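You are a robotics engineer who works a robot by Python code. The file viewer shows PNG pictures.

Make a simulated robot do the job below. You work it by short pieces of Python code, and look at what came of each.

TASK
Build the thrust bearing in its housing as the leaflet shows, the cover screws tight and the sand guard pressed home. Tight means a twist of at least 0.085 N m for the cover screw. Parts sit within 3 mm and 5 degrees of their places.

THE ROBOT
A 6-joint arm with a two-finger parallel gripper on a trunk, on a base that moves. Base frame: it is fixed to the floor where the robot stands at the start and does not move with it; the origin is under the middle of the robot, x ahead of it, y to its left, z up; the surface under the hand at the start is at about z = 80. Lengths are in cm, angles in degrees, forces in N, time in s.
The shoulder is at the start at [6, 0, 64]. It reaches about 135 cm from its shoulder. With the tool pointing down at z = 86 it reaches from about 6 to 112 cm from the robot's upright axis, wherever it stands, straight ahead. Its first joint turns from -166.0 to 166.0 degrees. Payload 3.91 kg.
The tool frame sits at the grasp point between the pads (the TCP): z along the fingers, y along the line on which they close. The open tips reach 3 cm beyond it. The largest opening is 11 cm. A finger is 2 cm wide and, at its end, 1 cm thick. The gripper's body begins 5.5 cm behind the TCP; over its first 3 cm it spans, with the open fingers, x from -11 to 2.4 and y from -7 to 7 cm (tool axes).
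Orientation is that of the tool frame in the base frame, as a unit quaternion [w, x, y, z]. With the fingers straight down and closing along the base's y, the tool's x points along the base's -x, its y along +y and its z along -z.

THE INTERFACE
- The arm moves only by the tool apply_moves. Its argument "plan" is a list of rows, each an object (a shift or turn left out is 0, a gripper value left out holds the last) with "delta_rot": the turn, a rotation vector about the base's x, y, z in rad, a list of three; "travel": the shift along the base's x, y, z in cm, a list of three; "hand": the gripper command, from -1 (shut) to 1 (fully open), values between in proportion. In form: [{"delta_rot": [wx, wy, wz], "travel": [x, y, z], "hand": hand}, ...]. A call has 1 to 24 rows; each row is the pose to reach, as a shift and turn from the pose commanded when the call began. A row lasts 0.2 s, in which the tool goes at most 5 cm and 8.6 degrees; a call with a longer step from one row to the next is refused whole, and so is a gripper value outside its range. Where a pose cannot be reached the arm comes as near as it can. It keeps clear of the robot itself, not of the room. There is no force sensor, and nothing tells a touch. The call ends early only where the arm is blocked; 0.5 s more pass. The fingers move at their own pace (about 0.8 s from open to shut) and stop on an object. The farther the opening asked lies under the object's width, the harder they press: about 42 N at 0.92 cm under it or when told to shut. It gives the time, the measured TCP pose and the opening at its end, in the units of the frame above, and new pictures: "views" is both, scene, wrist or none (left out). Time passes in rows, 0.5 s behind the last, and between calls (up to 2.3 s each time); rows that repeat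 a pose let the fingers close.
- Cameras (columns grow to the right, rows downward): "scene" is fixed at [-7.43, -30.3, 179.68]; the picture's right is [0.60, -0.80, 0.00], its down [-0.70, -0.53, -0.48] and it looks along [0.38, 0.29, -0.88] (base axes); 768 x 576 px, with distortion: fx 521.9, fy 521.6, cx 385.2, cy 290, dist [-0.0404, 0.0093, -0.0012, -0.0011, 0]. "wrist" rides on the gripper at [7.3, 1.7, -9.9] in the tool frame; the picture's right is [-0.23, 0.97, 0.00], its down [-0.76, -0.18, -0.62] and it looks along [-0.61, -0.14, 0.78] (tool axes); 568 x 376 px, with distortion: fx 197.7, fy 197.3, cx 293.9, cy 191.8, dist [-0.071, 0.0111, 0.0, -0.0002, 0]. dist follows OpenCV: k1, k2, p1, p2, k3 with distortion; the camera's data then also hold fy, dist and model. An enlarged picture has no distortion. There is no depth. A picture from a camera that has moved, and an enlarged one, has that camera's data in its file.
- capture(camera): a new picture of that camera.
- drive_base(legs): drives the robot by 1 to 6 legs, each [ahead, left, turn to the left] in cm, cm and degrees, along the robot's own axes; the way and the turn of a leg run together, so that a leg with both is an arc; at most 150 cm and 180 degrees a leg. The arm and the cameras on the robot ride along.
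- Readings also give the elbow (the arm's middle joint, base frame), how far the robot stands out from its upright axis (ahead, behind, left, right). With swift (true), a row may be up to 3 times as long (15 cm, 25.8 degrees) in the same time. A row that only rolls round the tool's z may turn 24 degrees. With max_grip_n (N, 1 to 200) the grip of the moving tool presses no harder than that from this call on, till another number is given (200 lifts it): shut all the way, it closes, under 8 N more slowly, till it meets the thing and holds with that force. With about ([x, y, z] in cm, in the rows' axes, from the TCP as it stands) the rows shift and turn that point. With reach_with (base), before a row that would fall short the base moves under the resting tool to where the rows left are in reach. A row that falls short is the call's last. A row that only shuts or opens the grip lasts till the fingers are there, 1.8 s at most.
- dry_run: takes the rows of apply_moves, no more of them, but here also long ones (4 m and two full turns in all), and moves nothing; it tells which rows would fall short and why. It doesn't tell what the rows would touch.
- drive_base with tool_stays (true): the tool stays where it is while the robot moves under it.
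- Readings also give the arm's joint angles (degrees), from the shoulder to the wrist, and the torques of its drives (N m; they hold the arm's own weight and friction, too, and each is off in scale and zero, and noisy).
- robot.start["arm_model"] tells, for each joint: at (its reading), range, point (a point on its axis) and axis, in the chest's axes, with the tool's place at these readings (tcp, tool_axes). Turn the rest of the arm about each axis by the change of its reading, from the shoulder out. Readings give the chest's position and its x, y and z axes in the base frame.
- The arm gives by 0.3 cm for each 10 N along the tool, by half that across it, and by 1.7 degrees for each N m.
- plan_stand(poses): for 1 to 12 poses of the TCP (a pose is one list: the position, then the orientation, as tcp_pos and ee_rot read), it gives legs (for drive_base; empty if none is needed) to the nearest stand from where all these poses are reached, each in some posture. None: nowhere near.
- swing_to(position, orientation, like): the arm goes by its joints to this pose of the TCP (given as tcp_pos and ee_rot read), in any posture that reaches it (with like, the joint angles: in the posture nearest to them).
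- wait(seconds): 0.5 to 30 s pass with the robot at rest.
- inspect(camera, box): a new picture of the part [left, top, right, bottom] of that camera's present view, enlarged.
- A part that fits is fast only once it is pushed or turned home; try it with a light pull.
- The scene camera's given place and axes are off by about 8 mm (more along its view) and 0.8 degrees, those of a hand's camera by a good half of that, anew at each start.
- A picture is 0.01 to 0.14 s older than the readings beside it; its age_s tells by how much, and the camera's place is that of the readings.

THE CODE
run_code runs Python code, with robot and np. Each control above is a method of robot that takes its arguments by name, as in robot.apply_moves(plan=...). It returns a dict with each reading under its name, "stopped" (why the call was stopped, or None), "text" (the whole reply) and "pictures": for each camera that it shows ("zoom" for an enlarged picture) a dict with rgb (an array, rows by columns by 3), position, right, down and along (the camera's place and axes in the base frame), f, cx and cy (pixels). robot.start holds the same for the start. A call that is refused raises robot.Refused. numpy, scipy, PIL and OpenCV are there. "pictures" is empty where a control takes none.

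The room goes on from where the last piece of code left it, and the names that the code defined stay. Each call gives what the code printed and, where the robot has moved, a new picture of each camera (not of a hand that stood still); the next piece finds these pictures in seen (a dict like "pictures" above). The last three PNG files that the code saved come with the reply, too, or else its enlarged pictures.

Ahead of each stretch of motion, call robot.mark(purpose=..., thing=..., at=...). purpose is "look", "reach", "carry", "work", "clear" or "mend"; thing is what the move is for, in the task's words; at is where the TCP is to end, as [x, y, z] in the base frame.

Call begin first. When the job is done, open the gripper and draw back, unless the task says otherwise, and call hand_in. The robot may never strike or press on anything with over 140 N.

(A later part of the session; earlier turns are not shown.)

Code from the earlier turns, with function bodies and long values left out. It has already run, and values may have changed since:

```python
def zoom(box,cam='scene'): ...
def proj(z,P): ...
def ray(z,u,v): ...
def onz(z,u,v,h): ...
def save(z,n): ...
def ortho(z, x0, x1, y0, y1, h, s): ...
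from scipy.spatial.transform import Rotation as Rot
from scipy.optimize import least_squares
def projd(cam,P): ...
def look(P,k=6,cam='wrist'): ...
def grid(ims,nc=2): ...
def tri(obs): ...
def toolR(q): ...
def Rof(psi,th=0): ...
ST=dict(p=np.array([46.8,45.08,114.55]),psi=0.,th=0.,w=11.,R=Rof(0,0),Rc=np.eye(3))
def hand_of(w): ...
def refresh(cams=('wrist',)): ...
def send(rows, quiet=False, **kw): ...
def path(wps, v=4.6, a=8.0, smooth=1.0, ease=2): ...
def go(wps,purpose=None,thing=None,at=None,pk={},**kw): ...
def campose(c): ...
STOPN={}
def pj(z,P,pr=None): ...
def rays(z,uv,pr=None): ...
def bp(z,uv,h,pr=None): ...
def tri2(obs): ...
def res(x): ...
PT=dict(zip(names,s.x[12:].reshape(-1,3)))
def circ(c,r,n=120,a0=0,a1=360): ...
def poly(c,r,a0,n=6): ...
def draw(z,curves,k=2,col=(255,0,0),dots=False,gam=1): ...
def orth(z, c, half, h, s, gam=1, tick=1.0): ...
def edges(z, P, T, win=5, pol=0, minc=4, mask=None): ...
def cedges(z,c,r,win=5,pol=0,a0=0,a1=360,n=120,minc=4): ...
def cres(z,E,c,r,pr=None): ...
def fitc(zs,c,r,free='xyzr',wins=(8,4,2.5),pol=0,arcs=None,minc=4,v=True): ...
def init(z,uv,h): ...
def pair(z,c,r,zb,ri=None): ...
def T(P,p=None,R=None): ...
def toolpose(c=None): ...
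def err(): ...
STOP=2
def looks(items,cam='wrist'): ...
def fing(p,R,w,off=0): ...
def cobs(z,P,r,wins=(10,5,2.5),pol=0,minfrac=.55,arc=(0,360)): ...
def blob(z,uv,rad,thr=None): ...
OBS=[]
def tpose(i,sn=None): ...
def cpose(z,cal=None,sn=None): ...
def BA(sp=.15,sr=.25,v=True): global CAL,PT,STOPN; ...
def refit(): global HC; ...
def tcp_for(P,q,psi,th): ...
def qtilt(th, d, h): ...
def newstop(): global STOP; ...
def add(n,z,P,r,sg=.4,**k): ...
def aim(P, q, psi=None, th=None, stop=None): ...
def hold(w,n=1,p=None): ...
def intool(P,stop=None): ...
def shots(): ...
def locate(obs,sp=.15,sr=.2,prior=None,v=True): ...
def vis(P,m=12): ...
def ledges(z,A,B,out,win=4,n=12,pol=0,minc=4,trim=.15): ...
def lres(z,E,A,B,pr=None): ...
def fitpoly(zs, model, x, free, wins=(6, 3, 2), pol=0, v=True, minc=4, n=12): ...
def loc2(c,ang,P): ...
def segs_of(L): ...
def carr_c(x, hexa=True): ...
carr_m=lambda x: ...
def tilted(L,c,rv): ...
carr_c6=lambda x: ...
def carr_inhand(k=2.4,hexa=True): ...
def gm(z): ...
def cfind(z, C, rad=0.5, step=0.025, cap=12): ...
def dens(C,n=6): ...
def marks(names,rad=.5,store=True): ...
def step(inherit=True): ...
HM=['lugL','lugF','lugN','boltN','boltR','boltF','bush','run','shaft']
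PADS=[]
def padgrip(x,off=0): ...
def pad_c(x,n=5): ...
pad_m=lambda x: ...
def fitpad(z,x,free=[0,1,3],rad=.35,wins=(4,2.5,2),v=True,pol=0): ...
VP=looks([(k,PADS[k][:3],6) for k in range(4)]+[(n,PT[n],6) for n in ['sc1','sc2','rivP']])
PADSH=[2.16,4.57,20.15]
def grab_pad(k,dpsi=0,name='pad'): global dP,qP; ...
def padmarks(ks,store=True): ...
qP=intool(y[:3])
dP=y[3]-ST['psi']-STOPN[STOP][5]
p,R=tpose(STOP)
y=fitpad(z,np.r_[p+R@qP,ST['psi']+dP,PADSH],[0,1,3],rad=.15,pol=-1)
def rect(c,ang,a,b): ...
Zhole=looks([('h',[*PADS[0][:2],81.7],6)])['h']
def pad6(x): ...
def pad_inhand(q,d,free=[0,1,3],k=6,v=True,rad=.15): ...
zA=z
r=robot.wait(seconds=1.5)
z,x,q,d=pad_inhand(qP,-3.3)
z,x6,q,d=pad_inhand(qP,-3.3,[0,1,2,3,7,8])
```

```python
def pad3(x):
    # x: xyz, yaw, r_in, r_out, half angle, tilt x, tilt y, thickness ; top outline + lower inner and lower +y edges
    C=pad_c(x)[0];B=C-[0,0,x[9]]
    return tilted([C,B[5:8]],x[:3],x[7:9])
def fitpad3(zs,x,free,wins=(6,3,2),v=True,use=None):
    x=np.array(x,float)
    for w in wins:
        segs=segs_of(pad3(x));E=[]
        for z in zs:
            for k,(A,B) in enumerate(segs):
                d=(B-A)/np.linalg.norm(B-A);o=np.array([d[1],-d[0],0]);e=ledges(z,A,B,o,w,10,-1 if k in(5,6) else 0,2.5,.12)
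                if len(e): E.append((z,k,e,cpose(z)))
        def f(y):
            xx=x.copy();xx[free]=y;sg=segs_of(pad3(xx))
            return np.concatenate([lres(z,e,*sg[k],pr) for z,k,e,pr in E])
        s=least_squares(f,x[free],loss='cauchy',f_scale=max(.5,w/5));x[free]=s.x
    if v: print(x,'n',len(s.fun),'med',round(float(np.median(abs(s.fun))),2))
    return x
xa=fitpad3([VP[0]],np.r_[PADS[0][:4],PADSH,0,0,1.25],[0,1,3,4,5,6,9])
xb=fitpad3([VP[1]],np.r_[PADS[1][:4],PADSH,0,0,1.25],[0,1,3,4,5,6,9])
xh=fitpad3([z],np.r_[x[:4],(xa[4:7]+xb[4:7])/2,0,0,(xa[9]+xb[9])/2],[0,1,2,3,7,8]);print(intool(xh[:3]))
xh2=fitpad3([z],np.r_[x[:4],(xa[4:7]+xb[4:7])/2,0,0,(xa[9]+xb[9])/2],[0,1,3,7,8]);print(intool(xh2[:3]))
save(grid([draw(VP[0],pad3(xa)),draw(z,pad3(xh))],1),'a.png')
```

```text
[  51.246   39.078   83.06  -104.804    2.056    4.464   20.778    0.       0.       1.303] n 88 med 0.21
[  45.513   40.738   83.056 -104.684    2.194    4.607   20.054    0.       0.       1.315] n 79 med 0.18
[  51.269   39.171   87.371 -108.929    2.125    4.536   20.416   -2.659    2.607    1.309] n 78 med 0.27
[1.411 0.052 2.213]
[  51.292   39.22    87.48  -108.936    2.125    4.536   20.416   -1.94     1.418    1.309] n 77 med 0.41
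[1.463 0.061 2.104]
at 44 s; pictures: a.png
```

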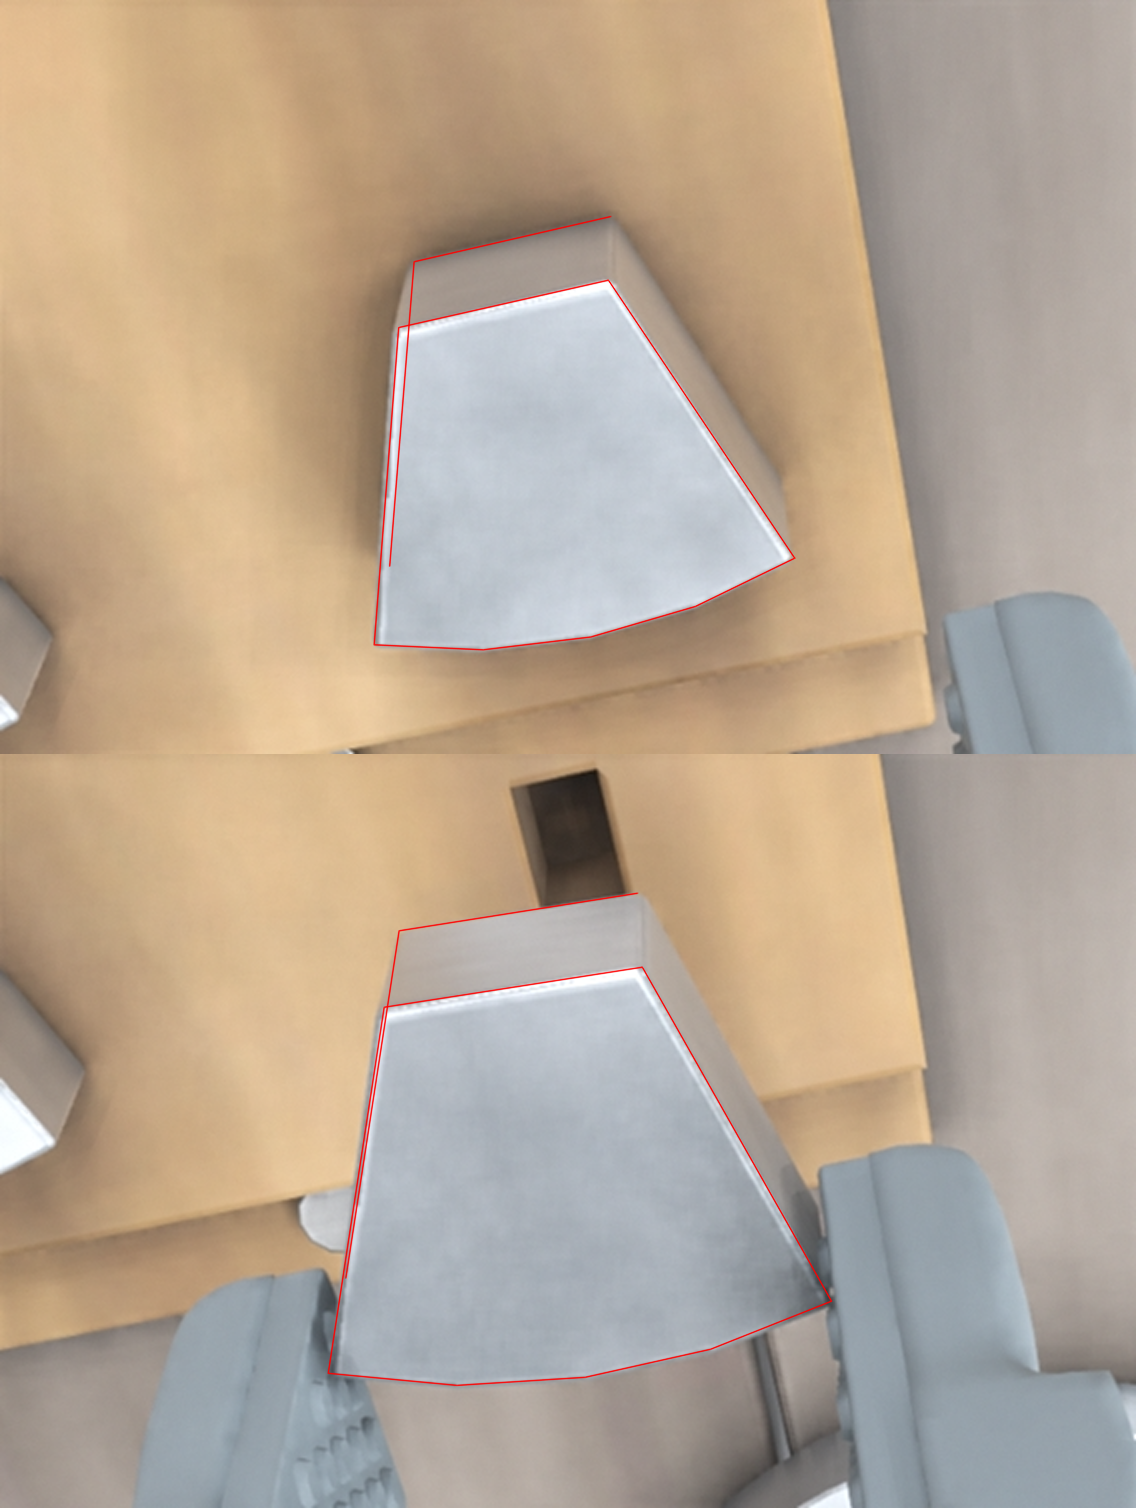

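```python
def pad3(x):
    C=pad_c(x)[0];B=C-[0,0,x[9]]
    return tilted([C,B[4:7]],x[:3],x[7:9])
def fitpad3(zs,x,free,wins=(6,3,2),v=True,skip=()):
    x=np.array(x,float)
    for w in wins:
        segs=segs_of(pad3(x));E=[]
        for z in zs:
            for k,(A,B) in enumerate(segs):
                if k in skip: continue
                d=(B-A)/np.linalg.norm(B-A);o=np.array([d[1],-d[0],0]);e=ledges(z,A,B,o,w,10,-1 if k in(4,5) else 0,2.5,.12)
                if len(e): E.append((z,k,e,cpose(z)))
        def f(y):
            xx=x.copy();xx[free]=y;sg=segs_of(pad3(xx))
            return np.concatenate([lres(z,e,*sg[k],pr) for z,k,e,pr in E])
        s=least_squares(f,x[free],loss='cauchy',f_scale=max(.5,w/5));x[free]=s.x
    if v: print(x,'n',len(s.fun),'med',round(float(np.median(abs(s.fun))),2))
    return x
xa=fitpad3([VP[0]],np.r_[PADS[0][:4],PADSH,0,0,1.3],[0,1,3,4,5,6,9])
xb=fitpad3([VP[1]],np.r_[PADS[1][:4],PADSH,0,0,1.3],[0,1,3,4,5,6,9])
for sh in ([2.16,4.57,20.15],[2.2,4.6,20]):
    x0=fitpad3([VP[0]],np.r_[PADS[0][:4],sh,0,0,1.3],[0,1,2,3,7,8])
    xh=fitpad3([z],np.r_[x[:4],sh,0,0,1.3],[0,1,2,3,7,8]);print(intool(xh[:3]))
save(grid([draw(VP[0],pad3(xa)),draw(z,pad3(xh))],1),'a.png')
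```

```text
[  51.263   39.134   83.06  -104.787    2.111    4.522   20.27     0.       0.       1.297] n 90 med 0.23
[  45.511   40.739   83.056 -104.772    2.192    4.608   20.051    0.       0.       1.296] n 89 med 0.19
[  51.27    39.17    83.034 -105.197    2.16     4.57    20.15     0.196    0.65     1.3  ] n 88 med 0.28
[  51.293   39.213   87.397 -108.353    2.16     4.57    20.15    -3.025    1.165    1.3  ] n 89 med 0.22
[1.458 0.065 2.187]
[  51.286   39.22    83.077 -105.323    2.2      4.6     20.       0.2      0.749    1.3  ] n 87 med 0.25
[  51.304   39.233   87.411 -108.644    2.2      4.6     20.      -1.363    1.101    1.3  ] n 81 med 0.21
[1.48  0.069 2.173]
at 44 s; pictures: a.png
```

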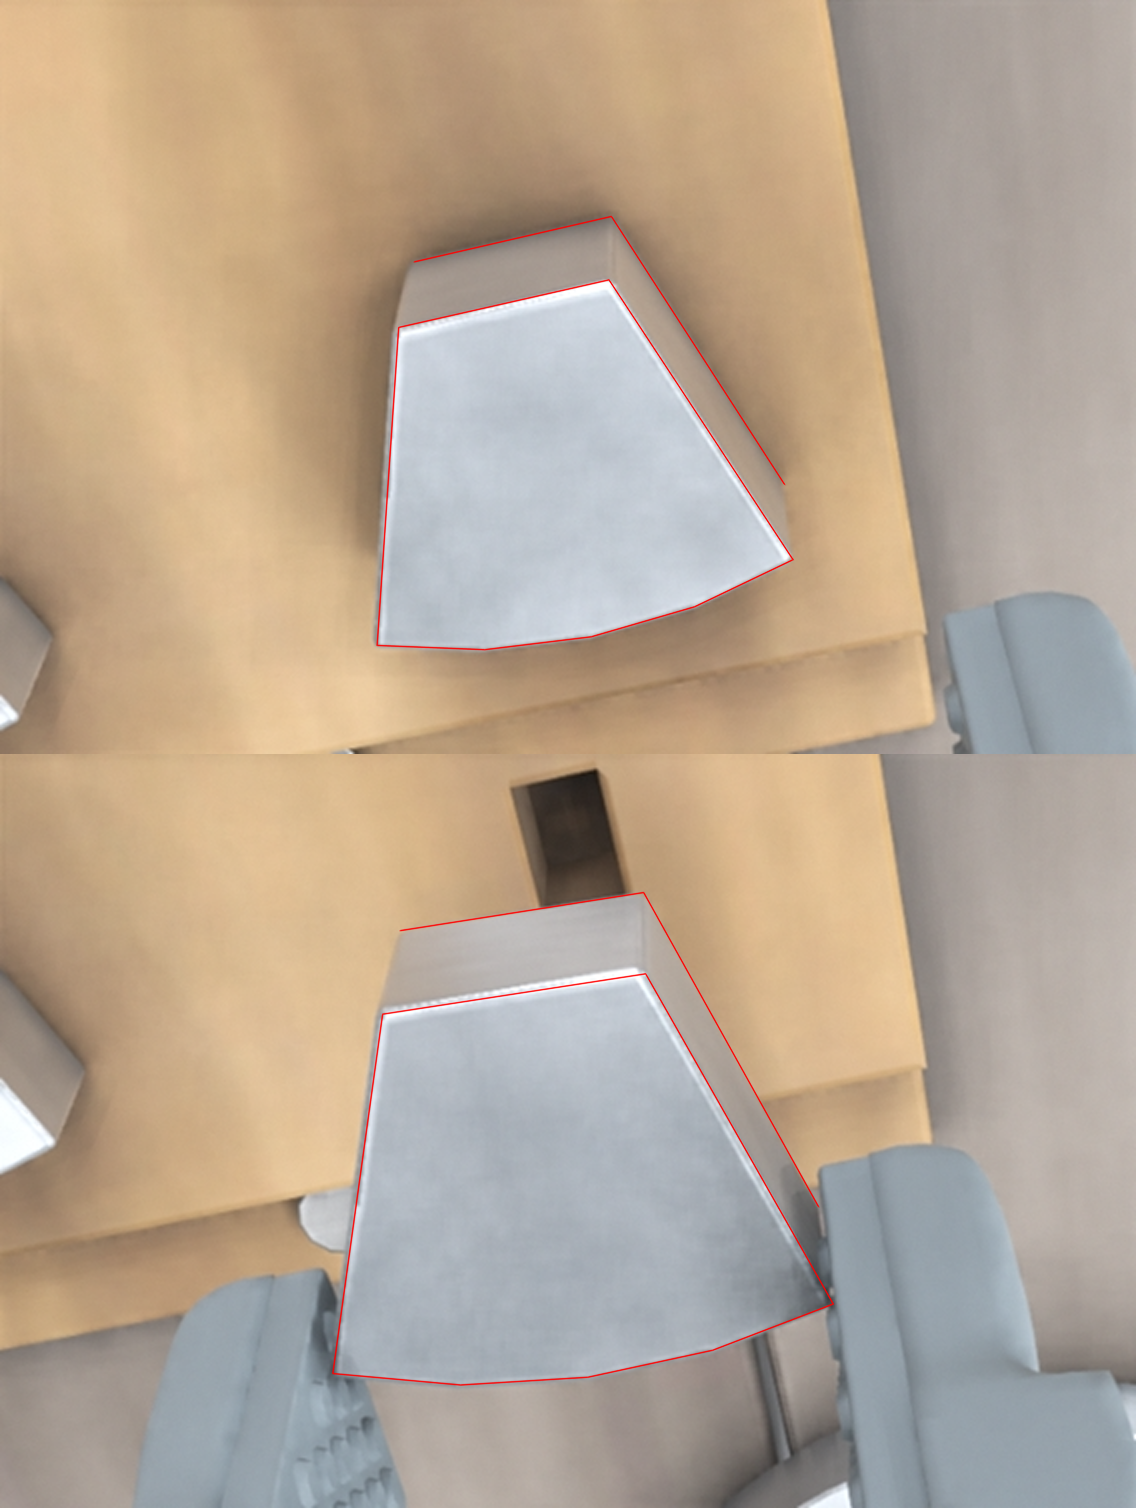

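```python
HC=(PT['lugL']+PT['lugF']+PT['lugN'])[:2]/3
ZC=85.92;CA=15.15
def padR(x): return Rot.from_rotvec(np.radians([x[7],x[8],0])).as_matrix()@Rot.from_euler('z',x[3],degrees=True).as_matrix()
def set_held(x):
    global qP,RP
    p,R=tpose(STOP);qP=(x[:3]-p)@R;RP=R.T@padR(x)
def held_x():
    p,R=tpose(STOP);M=R@RP;n=M[:,2];rv=np.degrees([-n[1],n[0]])
    M0=Rot.from_rotvec(np.radians([rv[0],rv[1],0])).as_matrix().T@M
    return np.r_[p+R@qP,np.degrees(np.arctan2(M0[1,0],M0[0,0])),PADSH,rv,1.3]
def solve_pose(Rh,yaw,psi0,n=None):
    # psi, th that bring the held thing level and to this yaw
    n=STOPN[STOP] if n is None else n;E=Rot.from_rotvec(np.radians(n[3:])).as_matrix()
    Tg=Rot.from_euler('z',yaw,degrees=True).as_matrix()
    s=least_squares(lambda a:Rot.from_matrix(E@Rof(*a)@Rh@Tg.T).as_rotvec(),[psi0,0.]);return s.x[0],s.x[1],np.degrees(np.linalg.norm(s.fun))
def pocket(phi,h,c=None): 
    c=HC if c is None else c;return np.r_[c+3.44*np.array([np.cos(np.radians(phi)),np.sin(np.radians(phi))]),h]
def polar(r,phi,h): return np.r_[HC+r*np.array([np.cos(np.radians(phi)),np.sin(np.radians(phi))]),h]
xh=fitpad3([z],np.r_[x[:4],PADSH,0,0,1.3],[0,1,2,3,7,8]);set_held(xh);print(held_x())
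phi=CA-60;psi,th,e=solve_pose(RP,phi,phi,np.zeros(6));print(psi,th,e)
ph=tcp_for(pocket(phi,88.9),qP,psi,th)
go([([53,30,94],-98,0,0),(polar(7.5,30,95),-62,2,0),(polar(6.5,-20,94.5),psi-3,th,0),(ph+[0,0,2.2],psi,th,0,.7),(ph,psi,th,0,.4)],'carry','first pad',at=ph-[0,0,1.7],pk=dict(smooth=.7));pr=step(False)
obs,V=marks(HM);locate(obs)
z=looks([('p',[*HC,86],2.4)])['p'];xk=np.r_[HC,ZC,CA,2.9,3.985,.342,1.653]
save(draw(z,carr_c(xk)+pad3(held_x())),'a.png')
G=look([*PADS[0][:2],81.76],6,'scene');save(draw(G,[rect([*PADS[0][:2],81.76],-105,.54,.34)],3)[600:1200,800:1500],'b.png')
```

```text
[  51.293   39.213   87.397 -108.353    2.16     4.57    20.15    -3.025    1.165    1.3  ] n 89 med 0.22
[  51.293   39.213   87.397 -108.353    2.16     4.57    20.15    -3.024    1.164    1.3  ]
-41.26625336938321 3.1034800640800135 0.17350749715651168
cmd [53.054  3.759 91.005] -41.27 3.1 | tcp [52.82, 3.67, 91.17] [-0.023, 0.351, 0.936, 0.01] w 3.11 j [-3.4, -10.4, 0.0, 117.6, 2.1, 74.6, 44.0] tq [-1.12, -14.2, 0.34, -20.81, -0.17, -0.13, -0.03] t 47.3
stop 17 read-cmd [-0.122 -0.223  0.065] [ 0.013 -0.293 -0.024]
marks [('lugF', [-0.05, 0.1]), ('lugN', [0.03, 0.1]), ('boltF', [-0.05, 0.03]), ('bush', [-0.07, -0.05])]
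located [-0.031 -0.068  0.092  0.06  -0.234  0.108] res px [0.3 0.2 0.3 0.3]
at 47 s; pictures: scene, wrist, a.png, b.png
```

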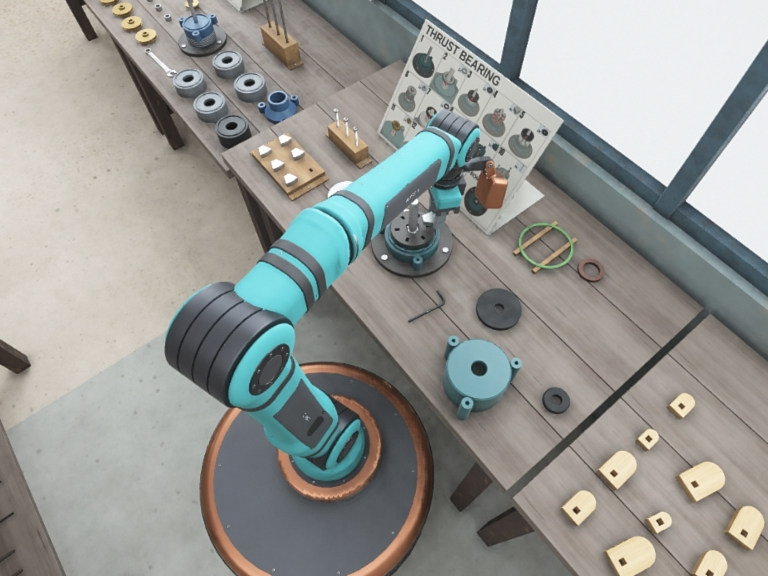

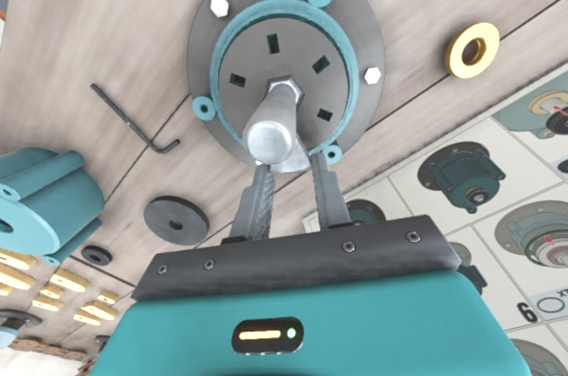

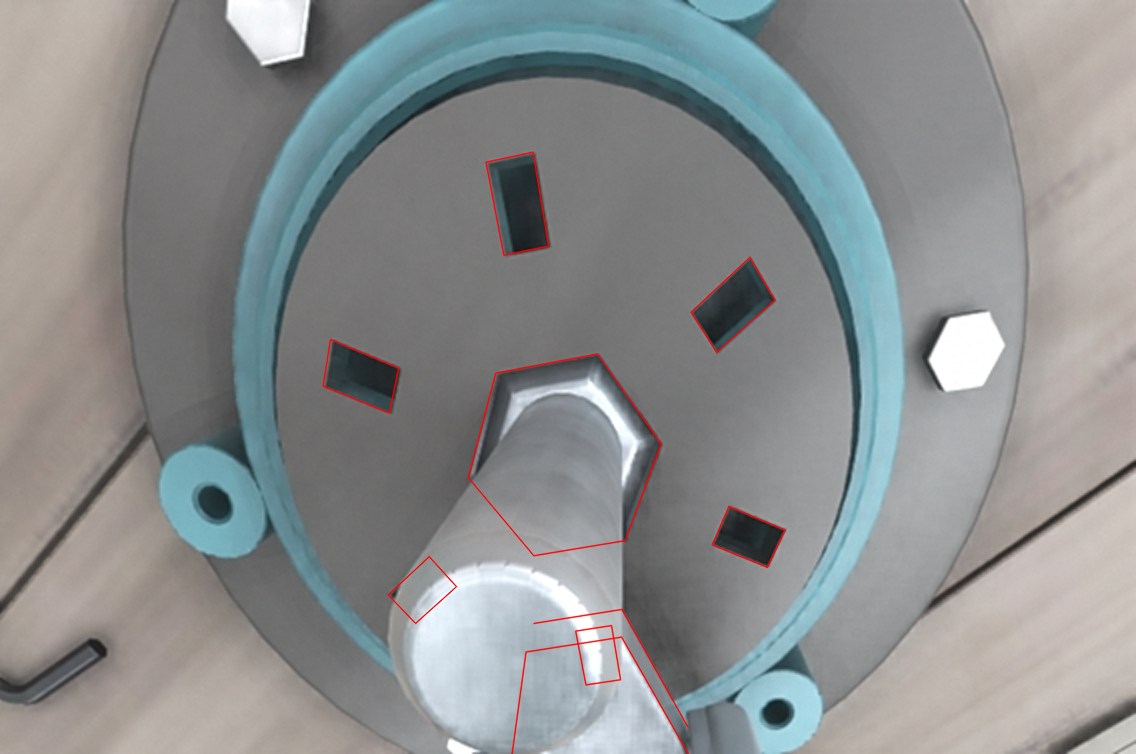

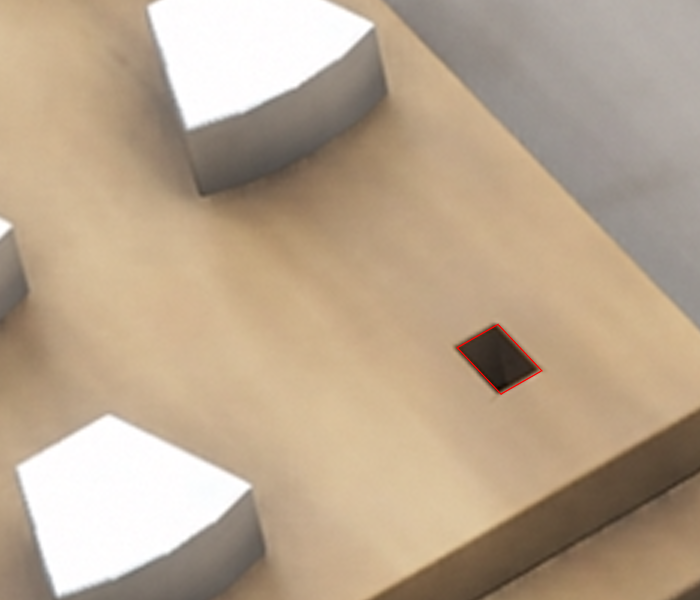

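```python
Gh=G
hm=lambda x:segs_of([rect(x[:3],x[3],x[4],x[5])])
x=np.r_[PADS[0][:2],81.76,-105,.54,.34]
xs=fitpoly([Gh],hm,x,[0,1,4,5],wins=(3,2),pol=1)
xw=fitpoly([Zhole],lambda x:[hm(x)[i] for i in (0,2,3)],np.r_[xs[:4],xs[4:]]+[0,.08,0,0,0,0],[0,1,5],wins=(8,4,2),pol=1)
print('pad0',PADS[0][:3])
G=look(pocket(phi,88),6,'scene');hx_=held_x()
pegs=[rect(hx_[:3]-[0,0,h],hx_[3],.5,.3) for h in (1.3,2.1)]
save(draw(G,pad3(hx_)+carr_c(xk),3)[400:1300,700:1700],'a.png')
save(draw(Zhole,[rect(xs[:3],xs[3],xs[4],xs[5])]),'b.png')
z=looks([('p',hx_[:3],6)])['p'];save(draw(z,pad3(hx_)),'c.png')
```

```text
[  51.275   39.246   81.76  -105.       0.546    0.353] n 48 med 0.02
[  51.313   39.354   81.76  -105.       0.546    0.347] n 36 med 0.11
pad0 [51.287 39.21  83.06 ]
at 47 s; pictures: a.png, b.png, c.png
```

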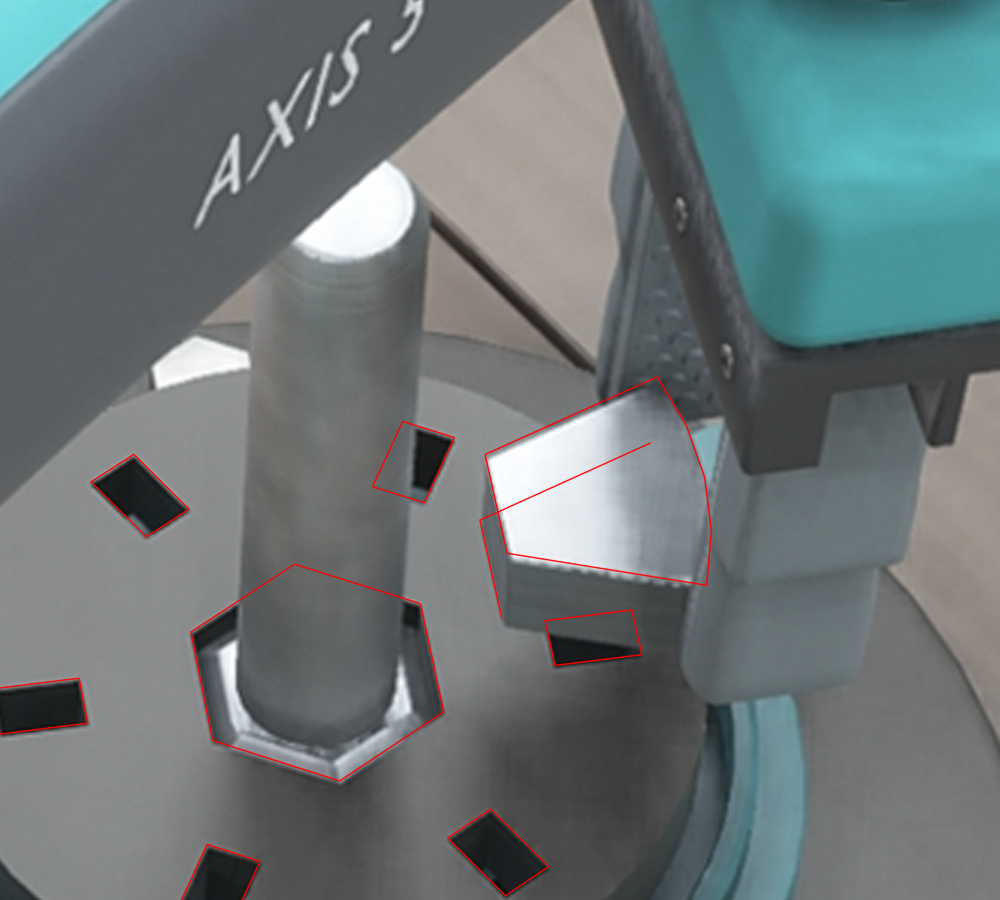

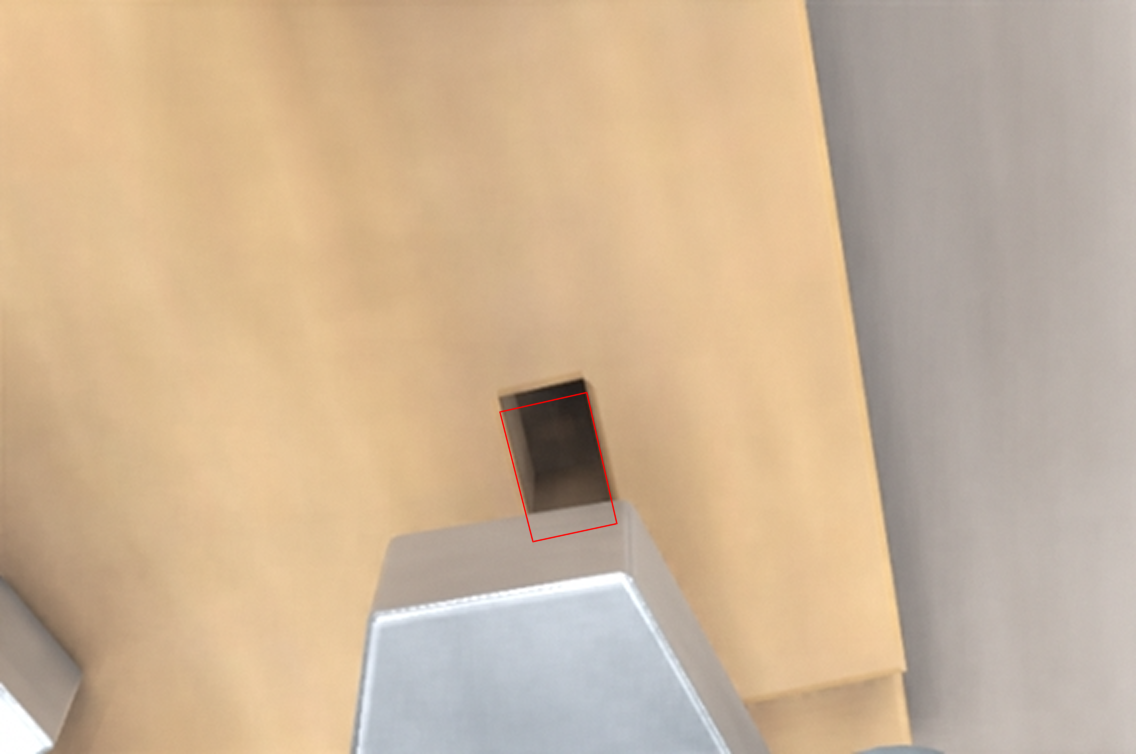

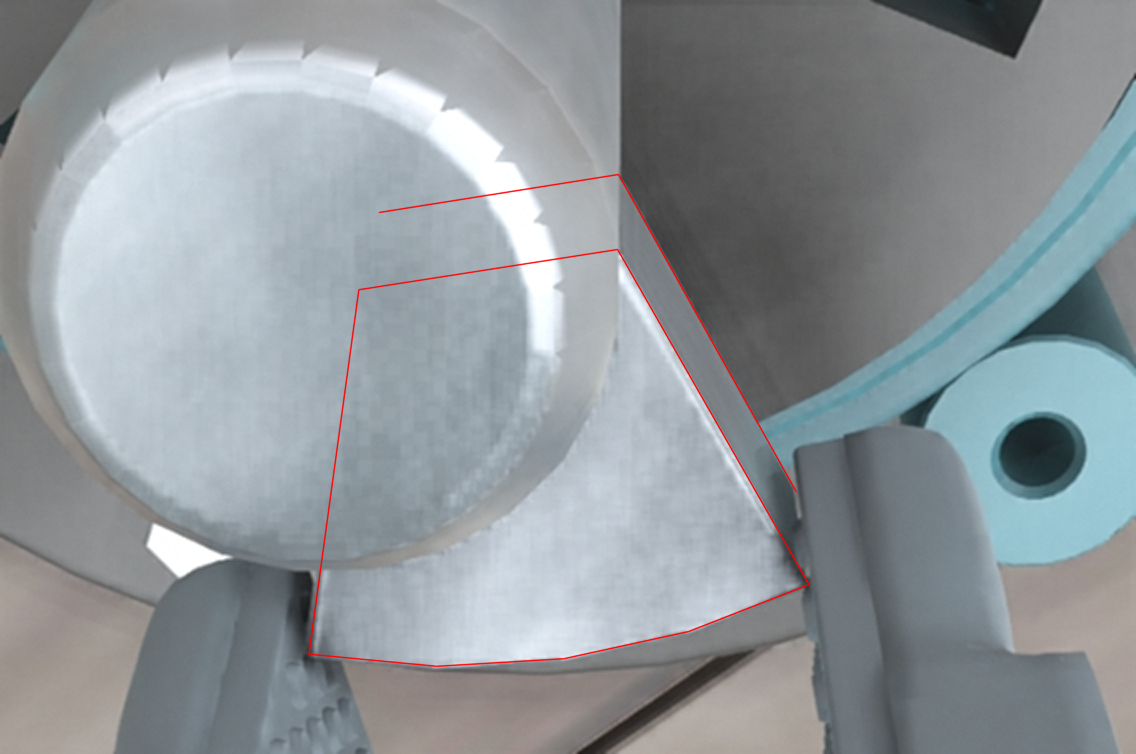

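```python
PEG=3.55
def carr_fit(ks,hexa=False,k=2.4,free=[0,1,3]):
    z=looks([('p',[*HC,86],k)])['p']
    m=lambda x:segs_of([carr_c(x)[i] for i in ks])
    x=fitpoly([z],m,np.r_[HC,ZC,CA,2.9,3.985,.342,1.653],free,wins=(5,3,2),pol=1);return z,x
z,xk=carr_fit([0,1,2,3],free=[0,1,2,3]);z,xk=carr_fit([0,1,2,3])
def seat(phi,xk,name,zs=87.33):
    global psi,th
    yaw=phi+xk[3]-CA;psi,th,e=solve_pose(RP,yaw,ST['psi'])
    c=np.r_[xk[:2]+PEG*np.array([np.cos(np.radians(yaw)),np.sin(np.radians(yaw))]),zs]
    p2=aim(c,qP,psi,th);print('shift',p2-ST['p'],psi,th)
    p1=p2.copy();p1[2]=ST['p'][2]-.2
    go([(p1,psi,th,0,.06),(p2,psi,th,0,.12)],'carry',name,pk=dict(smooth=.2,ease=1));pr=step()
    obs,V=marks(HM[:-1],rad=.3);locate(obs,prior=pr)
    h=held_x();print('pad',h[:4],'off',h[:3]-c)
    z=looks([('p',h[:3],5)])['p'];G=look(c,6,'scene')
    return grid([draw(z,pad3(h)),draw(G,pad3(h),3)[500:1254,600:1736]],1)
save(seat(phi,xk,'first pad'),'a.png')
```

```text
[49.498  7.275 85.857 15.184  2.9    3.985  0.342  1.653] n 192 med 0.1
[49.499  7.28  85.92  15.194  2.9    3.985  0.342  1.653] n 192 med 0.24
shift [ 0.131 -0.004 -1.662] -41.33034708033513 3.2393547990015885
cmd [53.185  3.755 89.343] -41.33 3.24 | tcp [53.0, 3.54, 89.55] [-0.025, 0.352, 0.936, 0.013] w 3.11 j [-3.3, -9.9, 0.0, 118.8, 2.6, 73.1, 43.7] tq [-1.0, -14.8, 0.04, -19.54, -0.2, 0.08, -0.05] t 48.6
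stop 18 read-cmd [-0.202 -0.102  0.241] [ 0.3   -0.125  0.033]
marks [('lugN', [0.13, 0.0]), ('boltF', [0.03, -0.1])]
located [-0.103 -0.003  0.207  0.089 -0.204  0.147] res px [0. 0.]
pad [ 51.944   4.844  87.446 -44.767] off [-0.073  0.066  0.116]
at 49 s; pictures: scene, wrist, a.png
```

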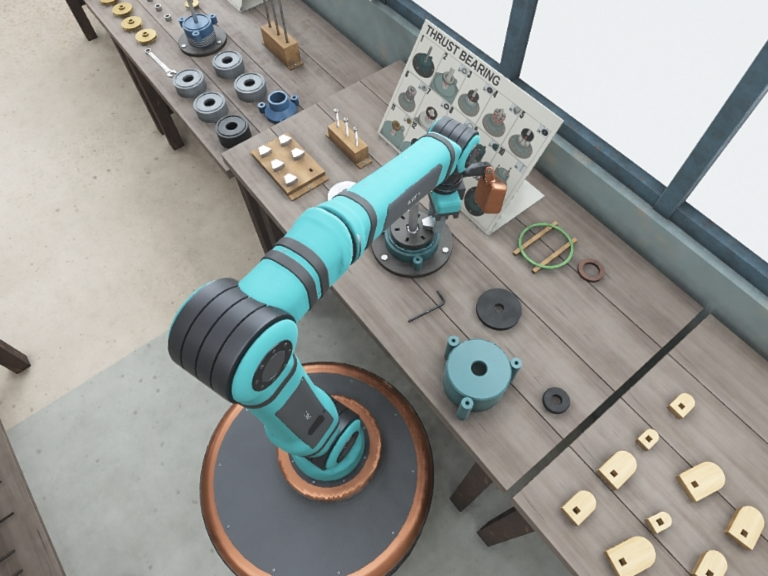

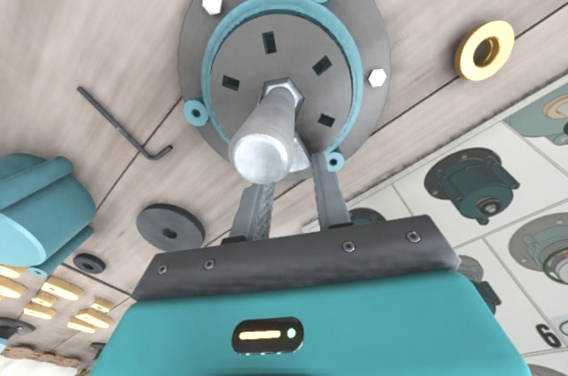

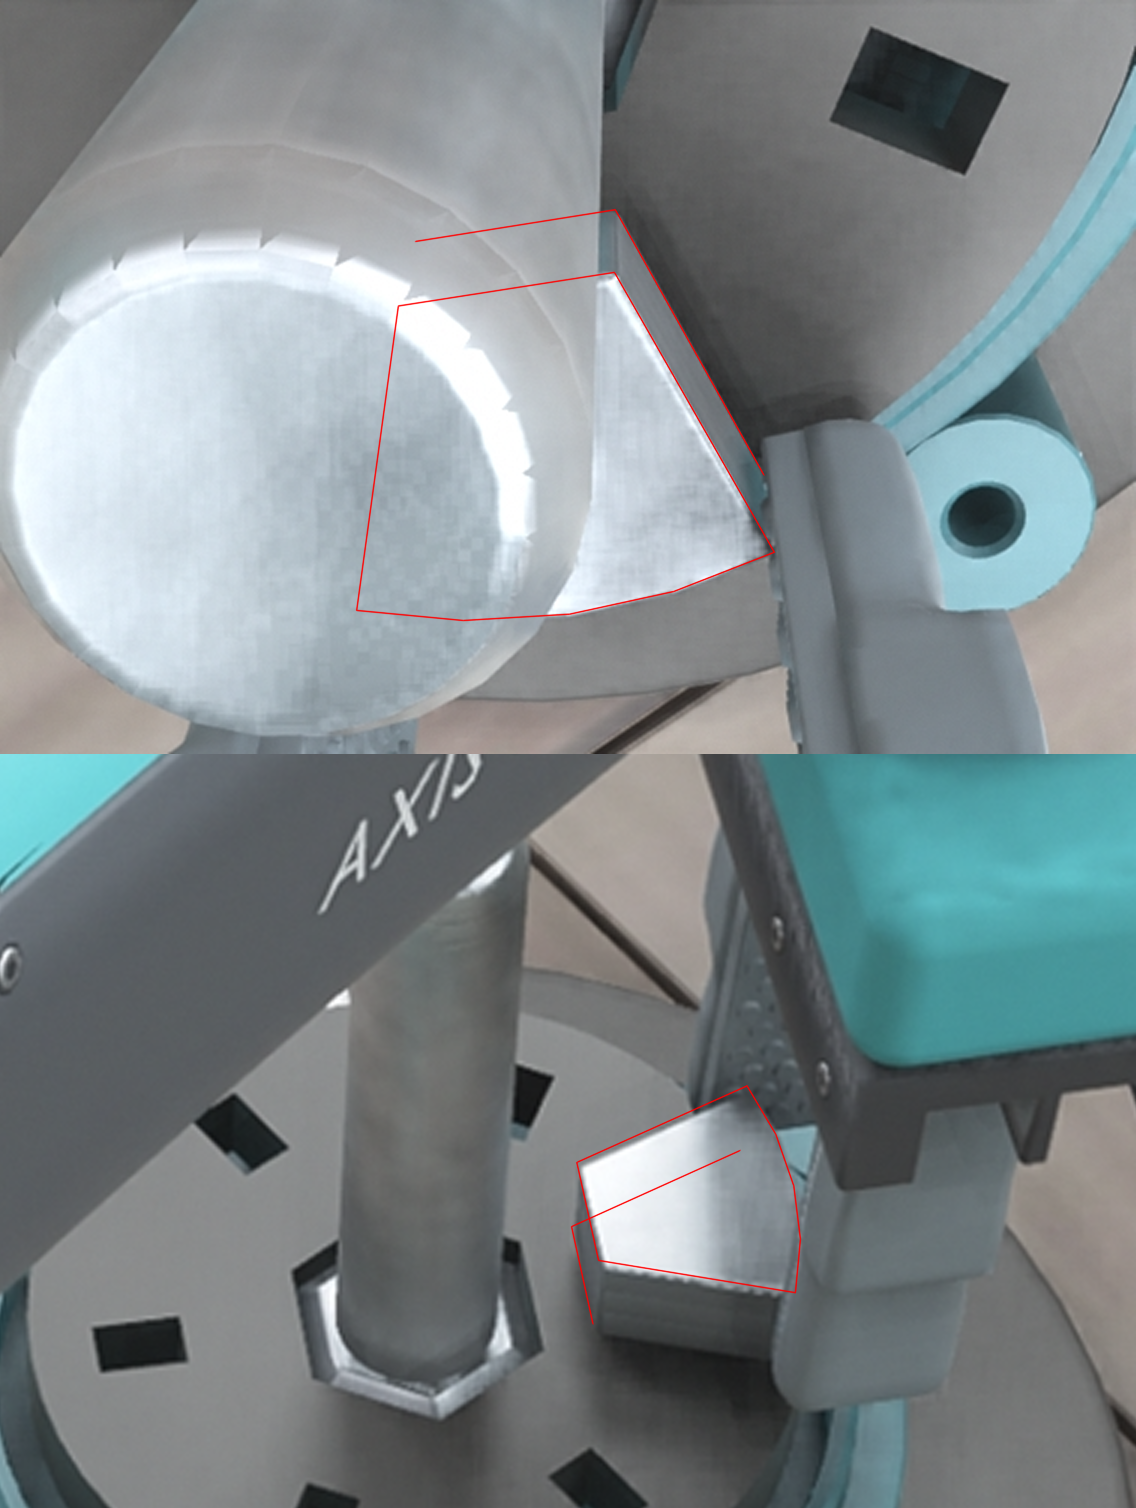

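```python
ZC=85.88;CC=xk[:2].copy();CA=15.18
def pocketmarks(ks):
    obs=[]
    for k in ks:
        P=pocket(CA+60*k,ZC,CC)
        if not vis(P,12): continue
        z=looks([('p',P,6)])['p'];x=np.r_[P,CA+60*k,.543,.342]
        d,sc=cfind(z,[dens(rect(P,x[3],x[4],x[5]))],.3,.02,cap=10)
        x[:3]+=d
        try: x=fitpoly([z],hm,x,[0,1,3,4,5],wins=(4,2.5),pol=1,v=False)
        except Exception: continue
        if sc>5 and abs(x[4]-.543)<.025 and abs(x[5]-.342)<.025 and abs(x[3]-CA-60*k)<2: obs.append((P,z,pj(z,x[:3]),.8))
    print('pockets',len(obs));return obs
obs,V=marks(HM[:-1],rad=.3,store=False);obs+=pocketmarks(range(5));locate(obs,prior=STOPN[17])
h=held_x();print(h[:4],np.linalg.norm(h[:2]-CC))
G=look(h[:3],6,'scene');x=fitpoly([G],pad_m,h[:7],[2],wins=(4,2),pol=-1)
```

```text
marks [('lugN', [0.0, 0.0]), ('boltF', [0.0, 0.0]), ('bush', [0.0, -0.02])]
pockets 4
located [-0.103 -0.031  0.19   0.284 -0.155  0.166] res px [0.3 0.5 0.3 0.4 0.4 0.2 0.6]
[ 51.941   4.823  87.434 -44.748] 3.464648069041886
[ 51.941   4.823  87.35  -44.748   2.16    4.57   20.15 ] n 70 med 0.56
at 49 s; pictures: 232_zoom.png, 233_zoom.png, 234_zoom.png
```

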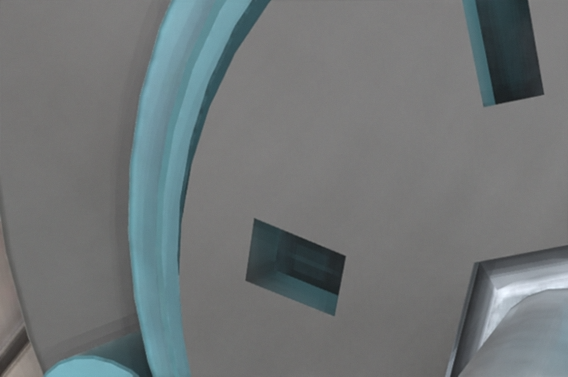

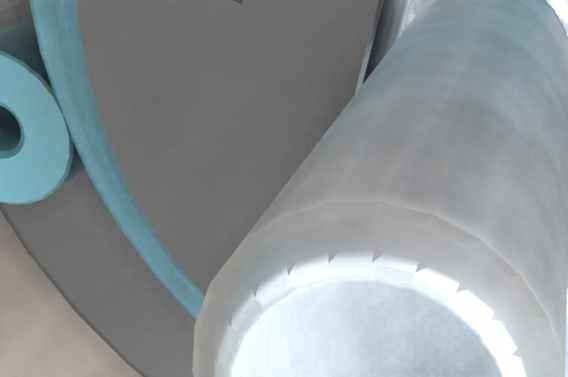

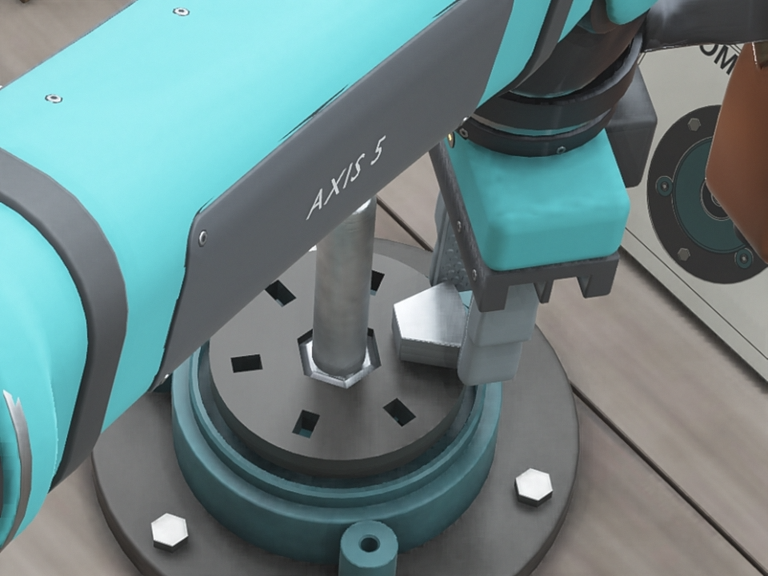

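```python
def release(name,w=4.1):
    robot.mark(purpose='clear',thing=name,at=[round(float(a),1) for a in ST['p']+[0,0,5]])
    send(hold(w,1),quiet=True)
def to_pad(k,via,name,dpsi=0):
    x=PADS[k];psi=x[3]+dpsi;mid=loc2(x[:3],x[3],[4.29-3.44,0]);pg=tcp_for(mid,[.4,0,1.95],psi,0);ph=pg+[0,0,2.2]
    p0=ST['p'].copy();out=np.r_[(p0[:2]-HC)/np.linalg.norm(p0[:2]-HC),0]
    go([(p0+[0,0,2]+.3*out,ST['psi'],ST['th'],4.1,.5)]+[(p,a,0,4.3) for p,a in via]+[(ph+[0,-.3,2.5],psi,0,4.4),(ph,psi,0,4.4,.4)],'reach',name,at=pg,pk=dict(smooth=.7));step(False)
def traymarks(ks,holes):
    obs=padmarks(ks)
    for k in holes:
        P=HOLE[k]
        if not vis(P,12): continue
        z=looks([('p',P,6)])['p'];x=np.r_[P,-105,.546,.35]
        d,sc=cfind(z,[dens(rect(P,x[3],x[4],x[5]))],.3,.02,cap=20);x[:3]+=d
        try: x=fitpoly([z],hm,x,[0,1,4,5],wins=(4,2.5),pol=1,v=False)
        except Exception: continue
        print('hole',k,x[:2]-P[:2],x[4:],round(sc,1))
        if sc>12 and abs(x[4]-.546)<.04 and abs(x[5]-.35)<.04: obs.append((P,z,pj(z,x[:3]),2.5))
    return obs
HOLE=[loc2([*PADS[k][:2],81.68],-105,[-.08,0]) for k in range(6)]
def check_pad(phi,gam=1):
    G=look([*HC,87],6,'scene');x=np.r_[CC+3.47*np.array([np.cos(np.radians(phi)),np.sin(np.radians(phi))]),87.3,phi,PADSH]
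    x=fitpoly([G],pad_m,x,[0,1,3],wins=(4,2.5,2));print('r',np.linalg.norm(x[:2]-CC),'ang',np.degrees(np.arctan2(*(x[:2]-CC)[::-1])))
    return draw(G,pad_c(x))[150:900,400:1200]
release('first pad')
to_pad(1,[(polar(7,-30,94.5),-50),(polar(7.5,30,95),-70),([50,28,93],-100)],'second pad')
save(check_pad(CA-60),'b.png')
locate(traymarks([1,2,3,5],[0]),sp=.12,sr=.2)
z=looks([('p',PADS[1][:3],4)])['p'];save(draw(z,pad_c(PADS[1])+fing(*tpose(STOP),4.4)),'a.png')
```

```text
cmd [45.194 39.558 87.206] -105.0 0.0 | tcp [45.06, 39.36, 87.15] [0.001, 0.793, 0.609, 0.002] w 4.34 j [-45.4, -2.0, 0.0, 113.5, -0.1, 68.2, 150.4] tq [-0.05, -22.01, 0.2, -19.68, -0.1, 0.06, -0.08] t 53.5
stop 19 read-cmd [-0.126 -0.057  0.069] [ 0.145 -0.298 -0.008]
[ 51.907   4.747  87.3   -44.645   2.16    4.57   20.15 ] n 84 med 0.15
r 3.4956873126859302 ang -46.44370868895716
hole 0 [0.004 0.117] [0.543 0.344] 19.8
located [-0.03  -0.069  0.065 -0.011 -0.044  0.12 ] res px [0.3 0.4 1.9]
at 54 s; pictures: scene, wrist, b.png, a.png
```

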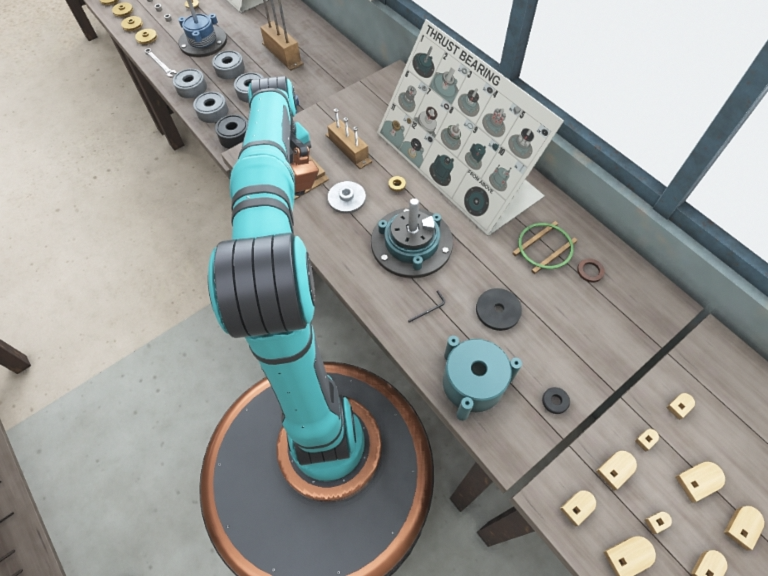

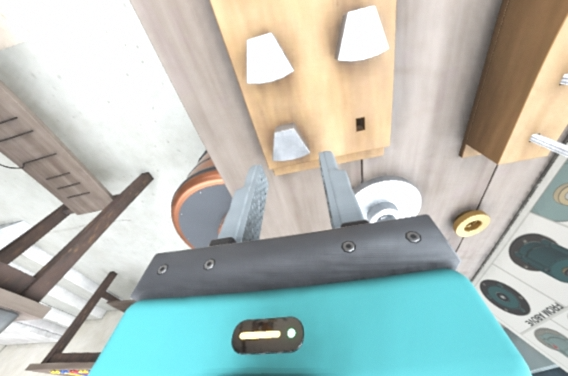

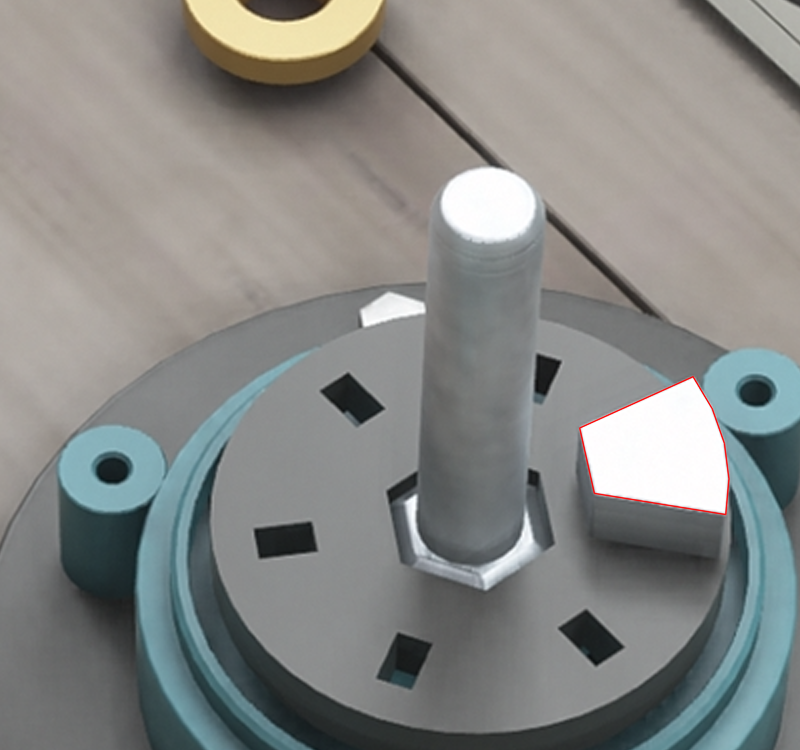

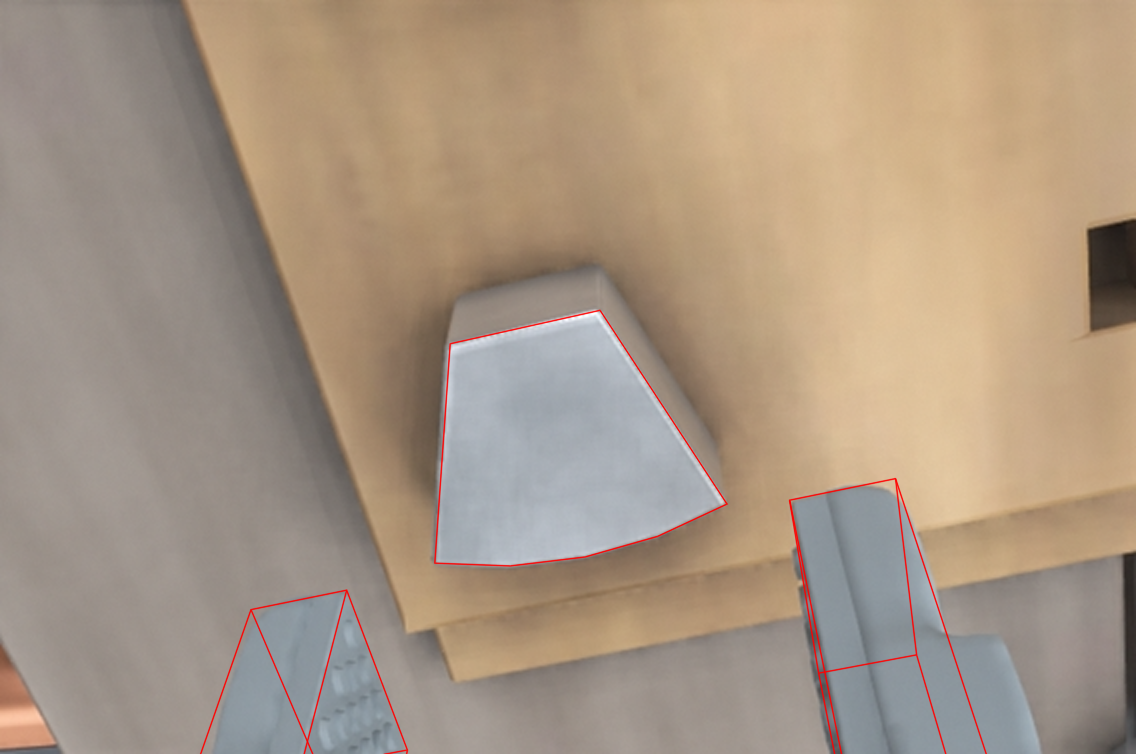

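```python
PEG=3.50
def grab_pad(k,name,dpsi=0):
    x=PADS[k];psi=x[3]+dpsi-STOPN[STOP][5]
    mid=loc2(x[:3],x[3],[4.29-3.44,0]);pg=aim(mid,[.4,0,1.95],psi,0)
    robot.mark(purpose='reach',thing=name,at=[round(float(a),1) for a in pg])
    rows=path([(pg+[0,0,1.5],psi,0,4.2,.3),(pg,psi,0,4.0,.25)],smooth=.4,ease=1.2)
    send(rows+[(pg,psi,0,4.0)]+[(pg,psi,0,0)],max_grip_n=16,quiet=True);print('w',ST['r']['width'])
    if not 2.95<ST['r']['width']<3.3: print('BAD GRIP');return
    go([(pg+[0,0,1.2],psi,0,0,.25),(pg+[0,0,4],psi,0,0,.5)],'carry',name,at=[*HC,89.3],pk=dict(smooth=.4,ease=1.2));step()
    p,R=tpose(STOP);c=p+R@[1.28,0,2.05];z=looks([('p',c,6)])['p']
    x0=np.r_[c,ST['psi']-dpsi,PADSH,0,0,1.3];best=None
    for da in (-6,-3,0,3,6):
        y=x0.copy();y[3]+=da;d,sc=cfind(z,[dens(pad_c(y)[0])],.3,cap=15);y[:3]+=d
        if best is None or sc>best[0]: best=(sc,y)
    y=fitpad3([z],best[1],[0,1,3,7,8],wins=(8,5),v=False);y=fitpad3([z],y,[0,1,2,3,7,8],wins=(5,3,2));set_held(y);print('in hand',qP)
    return draw(z,pad3(y))
save(grab_pad(1,'second pad'),'a.png')
```

```text
w 3.14
cmd [45.223 39.628 88.94 ] -105.12 0.0 | tcp [45.05, 39.53, 88.96] [0.001, 0.793, 0.609, -0.003] w 3.14 j [-45.5, -2.1, 0.0, 111.8, -0.1, 70.5, 150.4] tq [-0.19, -23.22, 0.27, -20.64, -0.08, 0.1, -0.07] t 56.9
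stop 20 read-cmd [-0.046  0.013  0.03 ] [-0.197  0.129  0.135]
[  45.521   40.8     87.141 -103.788    2.16     4.57    20.15     0.225   -0.108    1.3  ] n 88 med 0.23
in hand [ 1.283 -0.006  1.865]
at 57 s; pictures: scene, wrist, a.png
```

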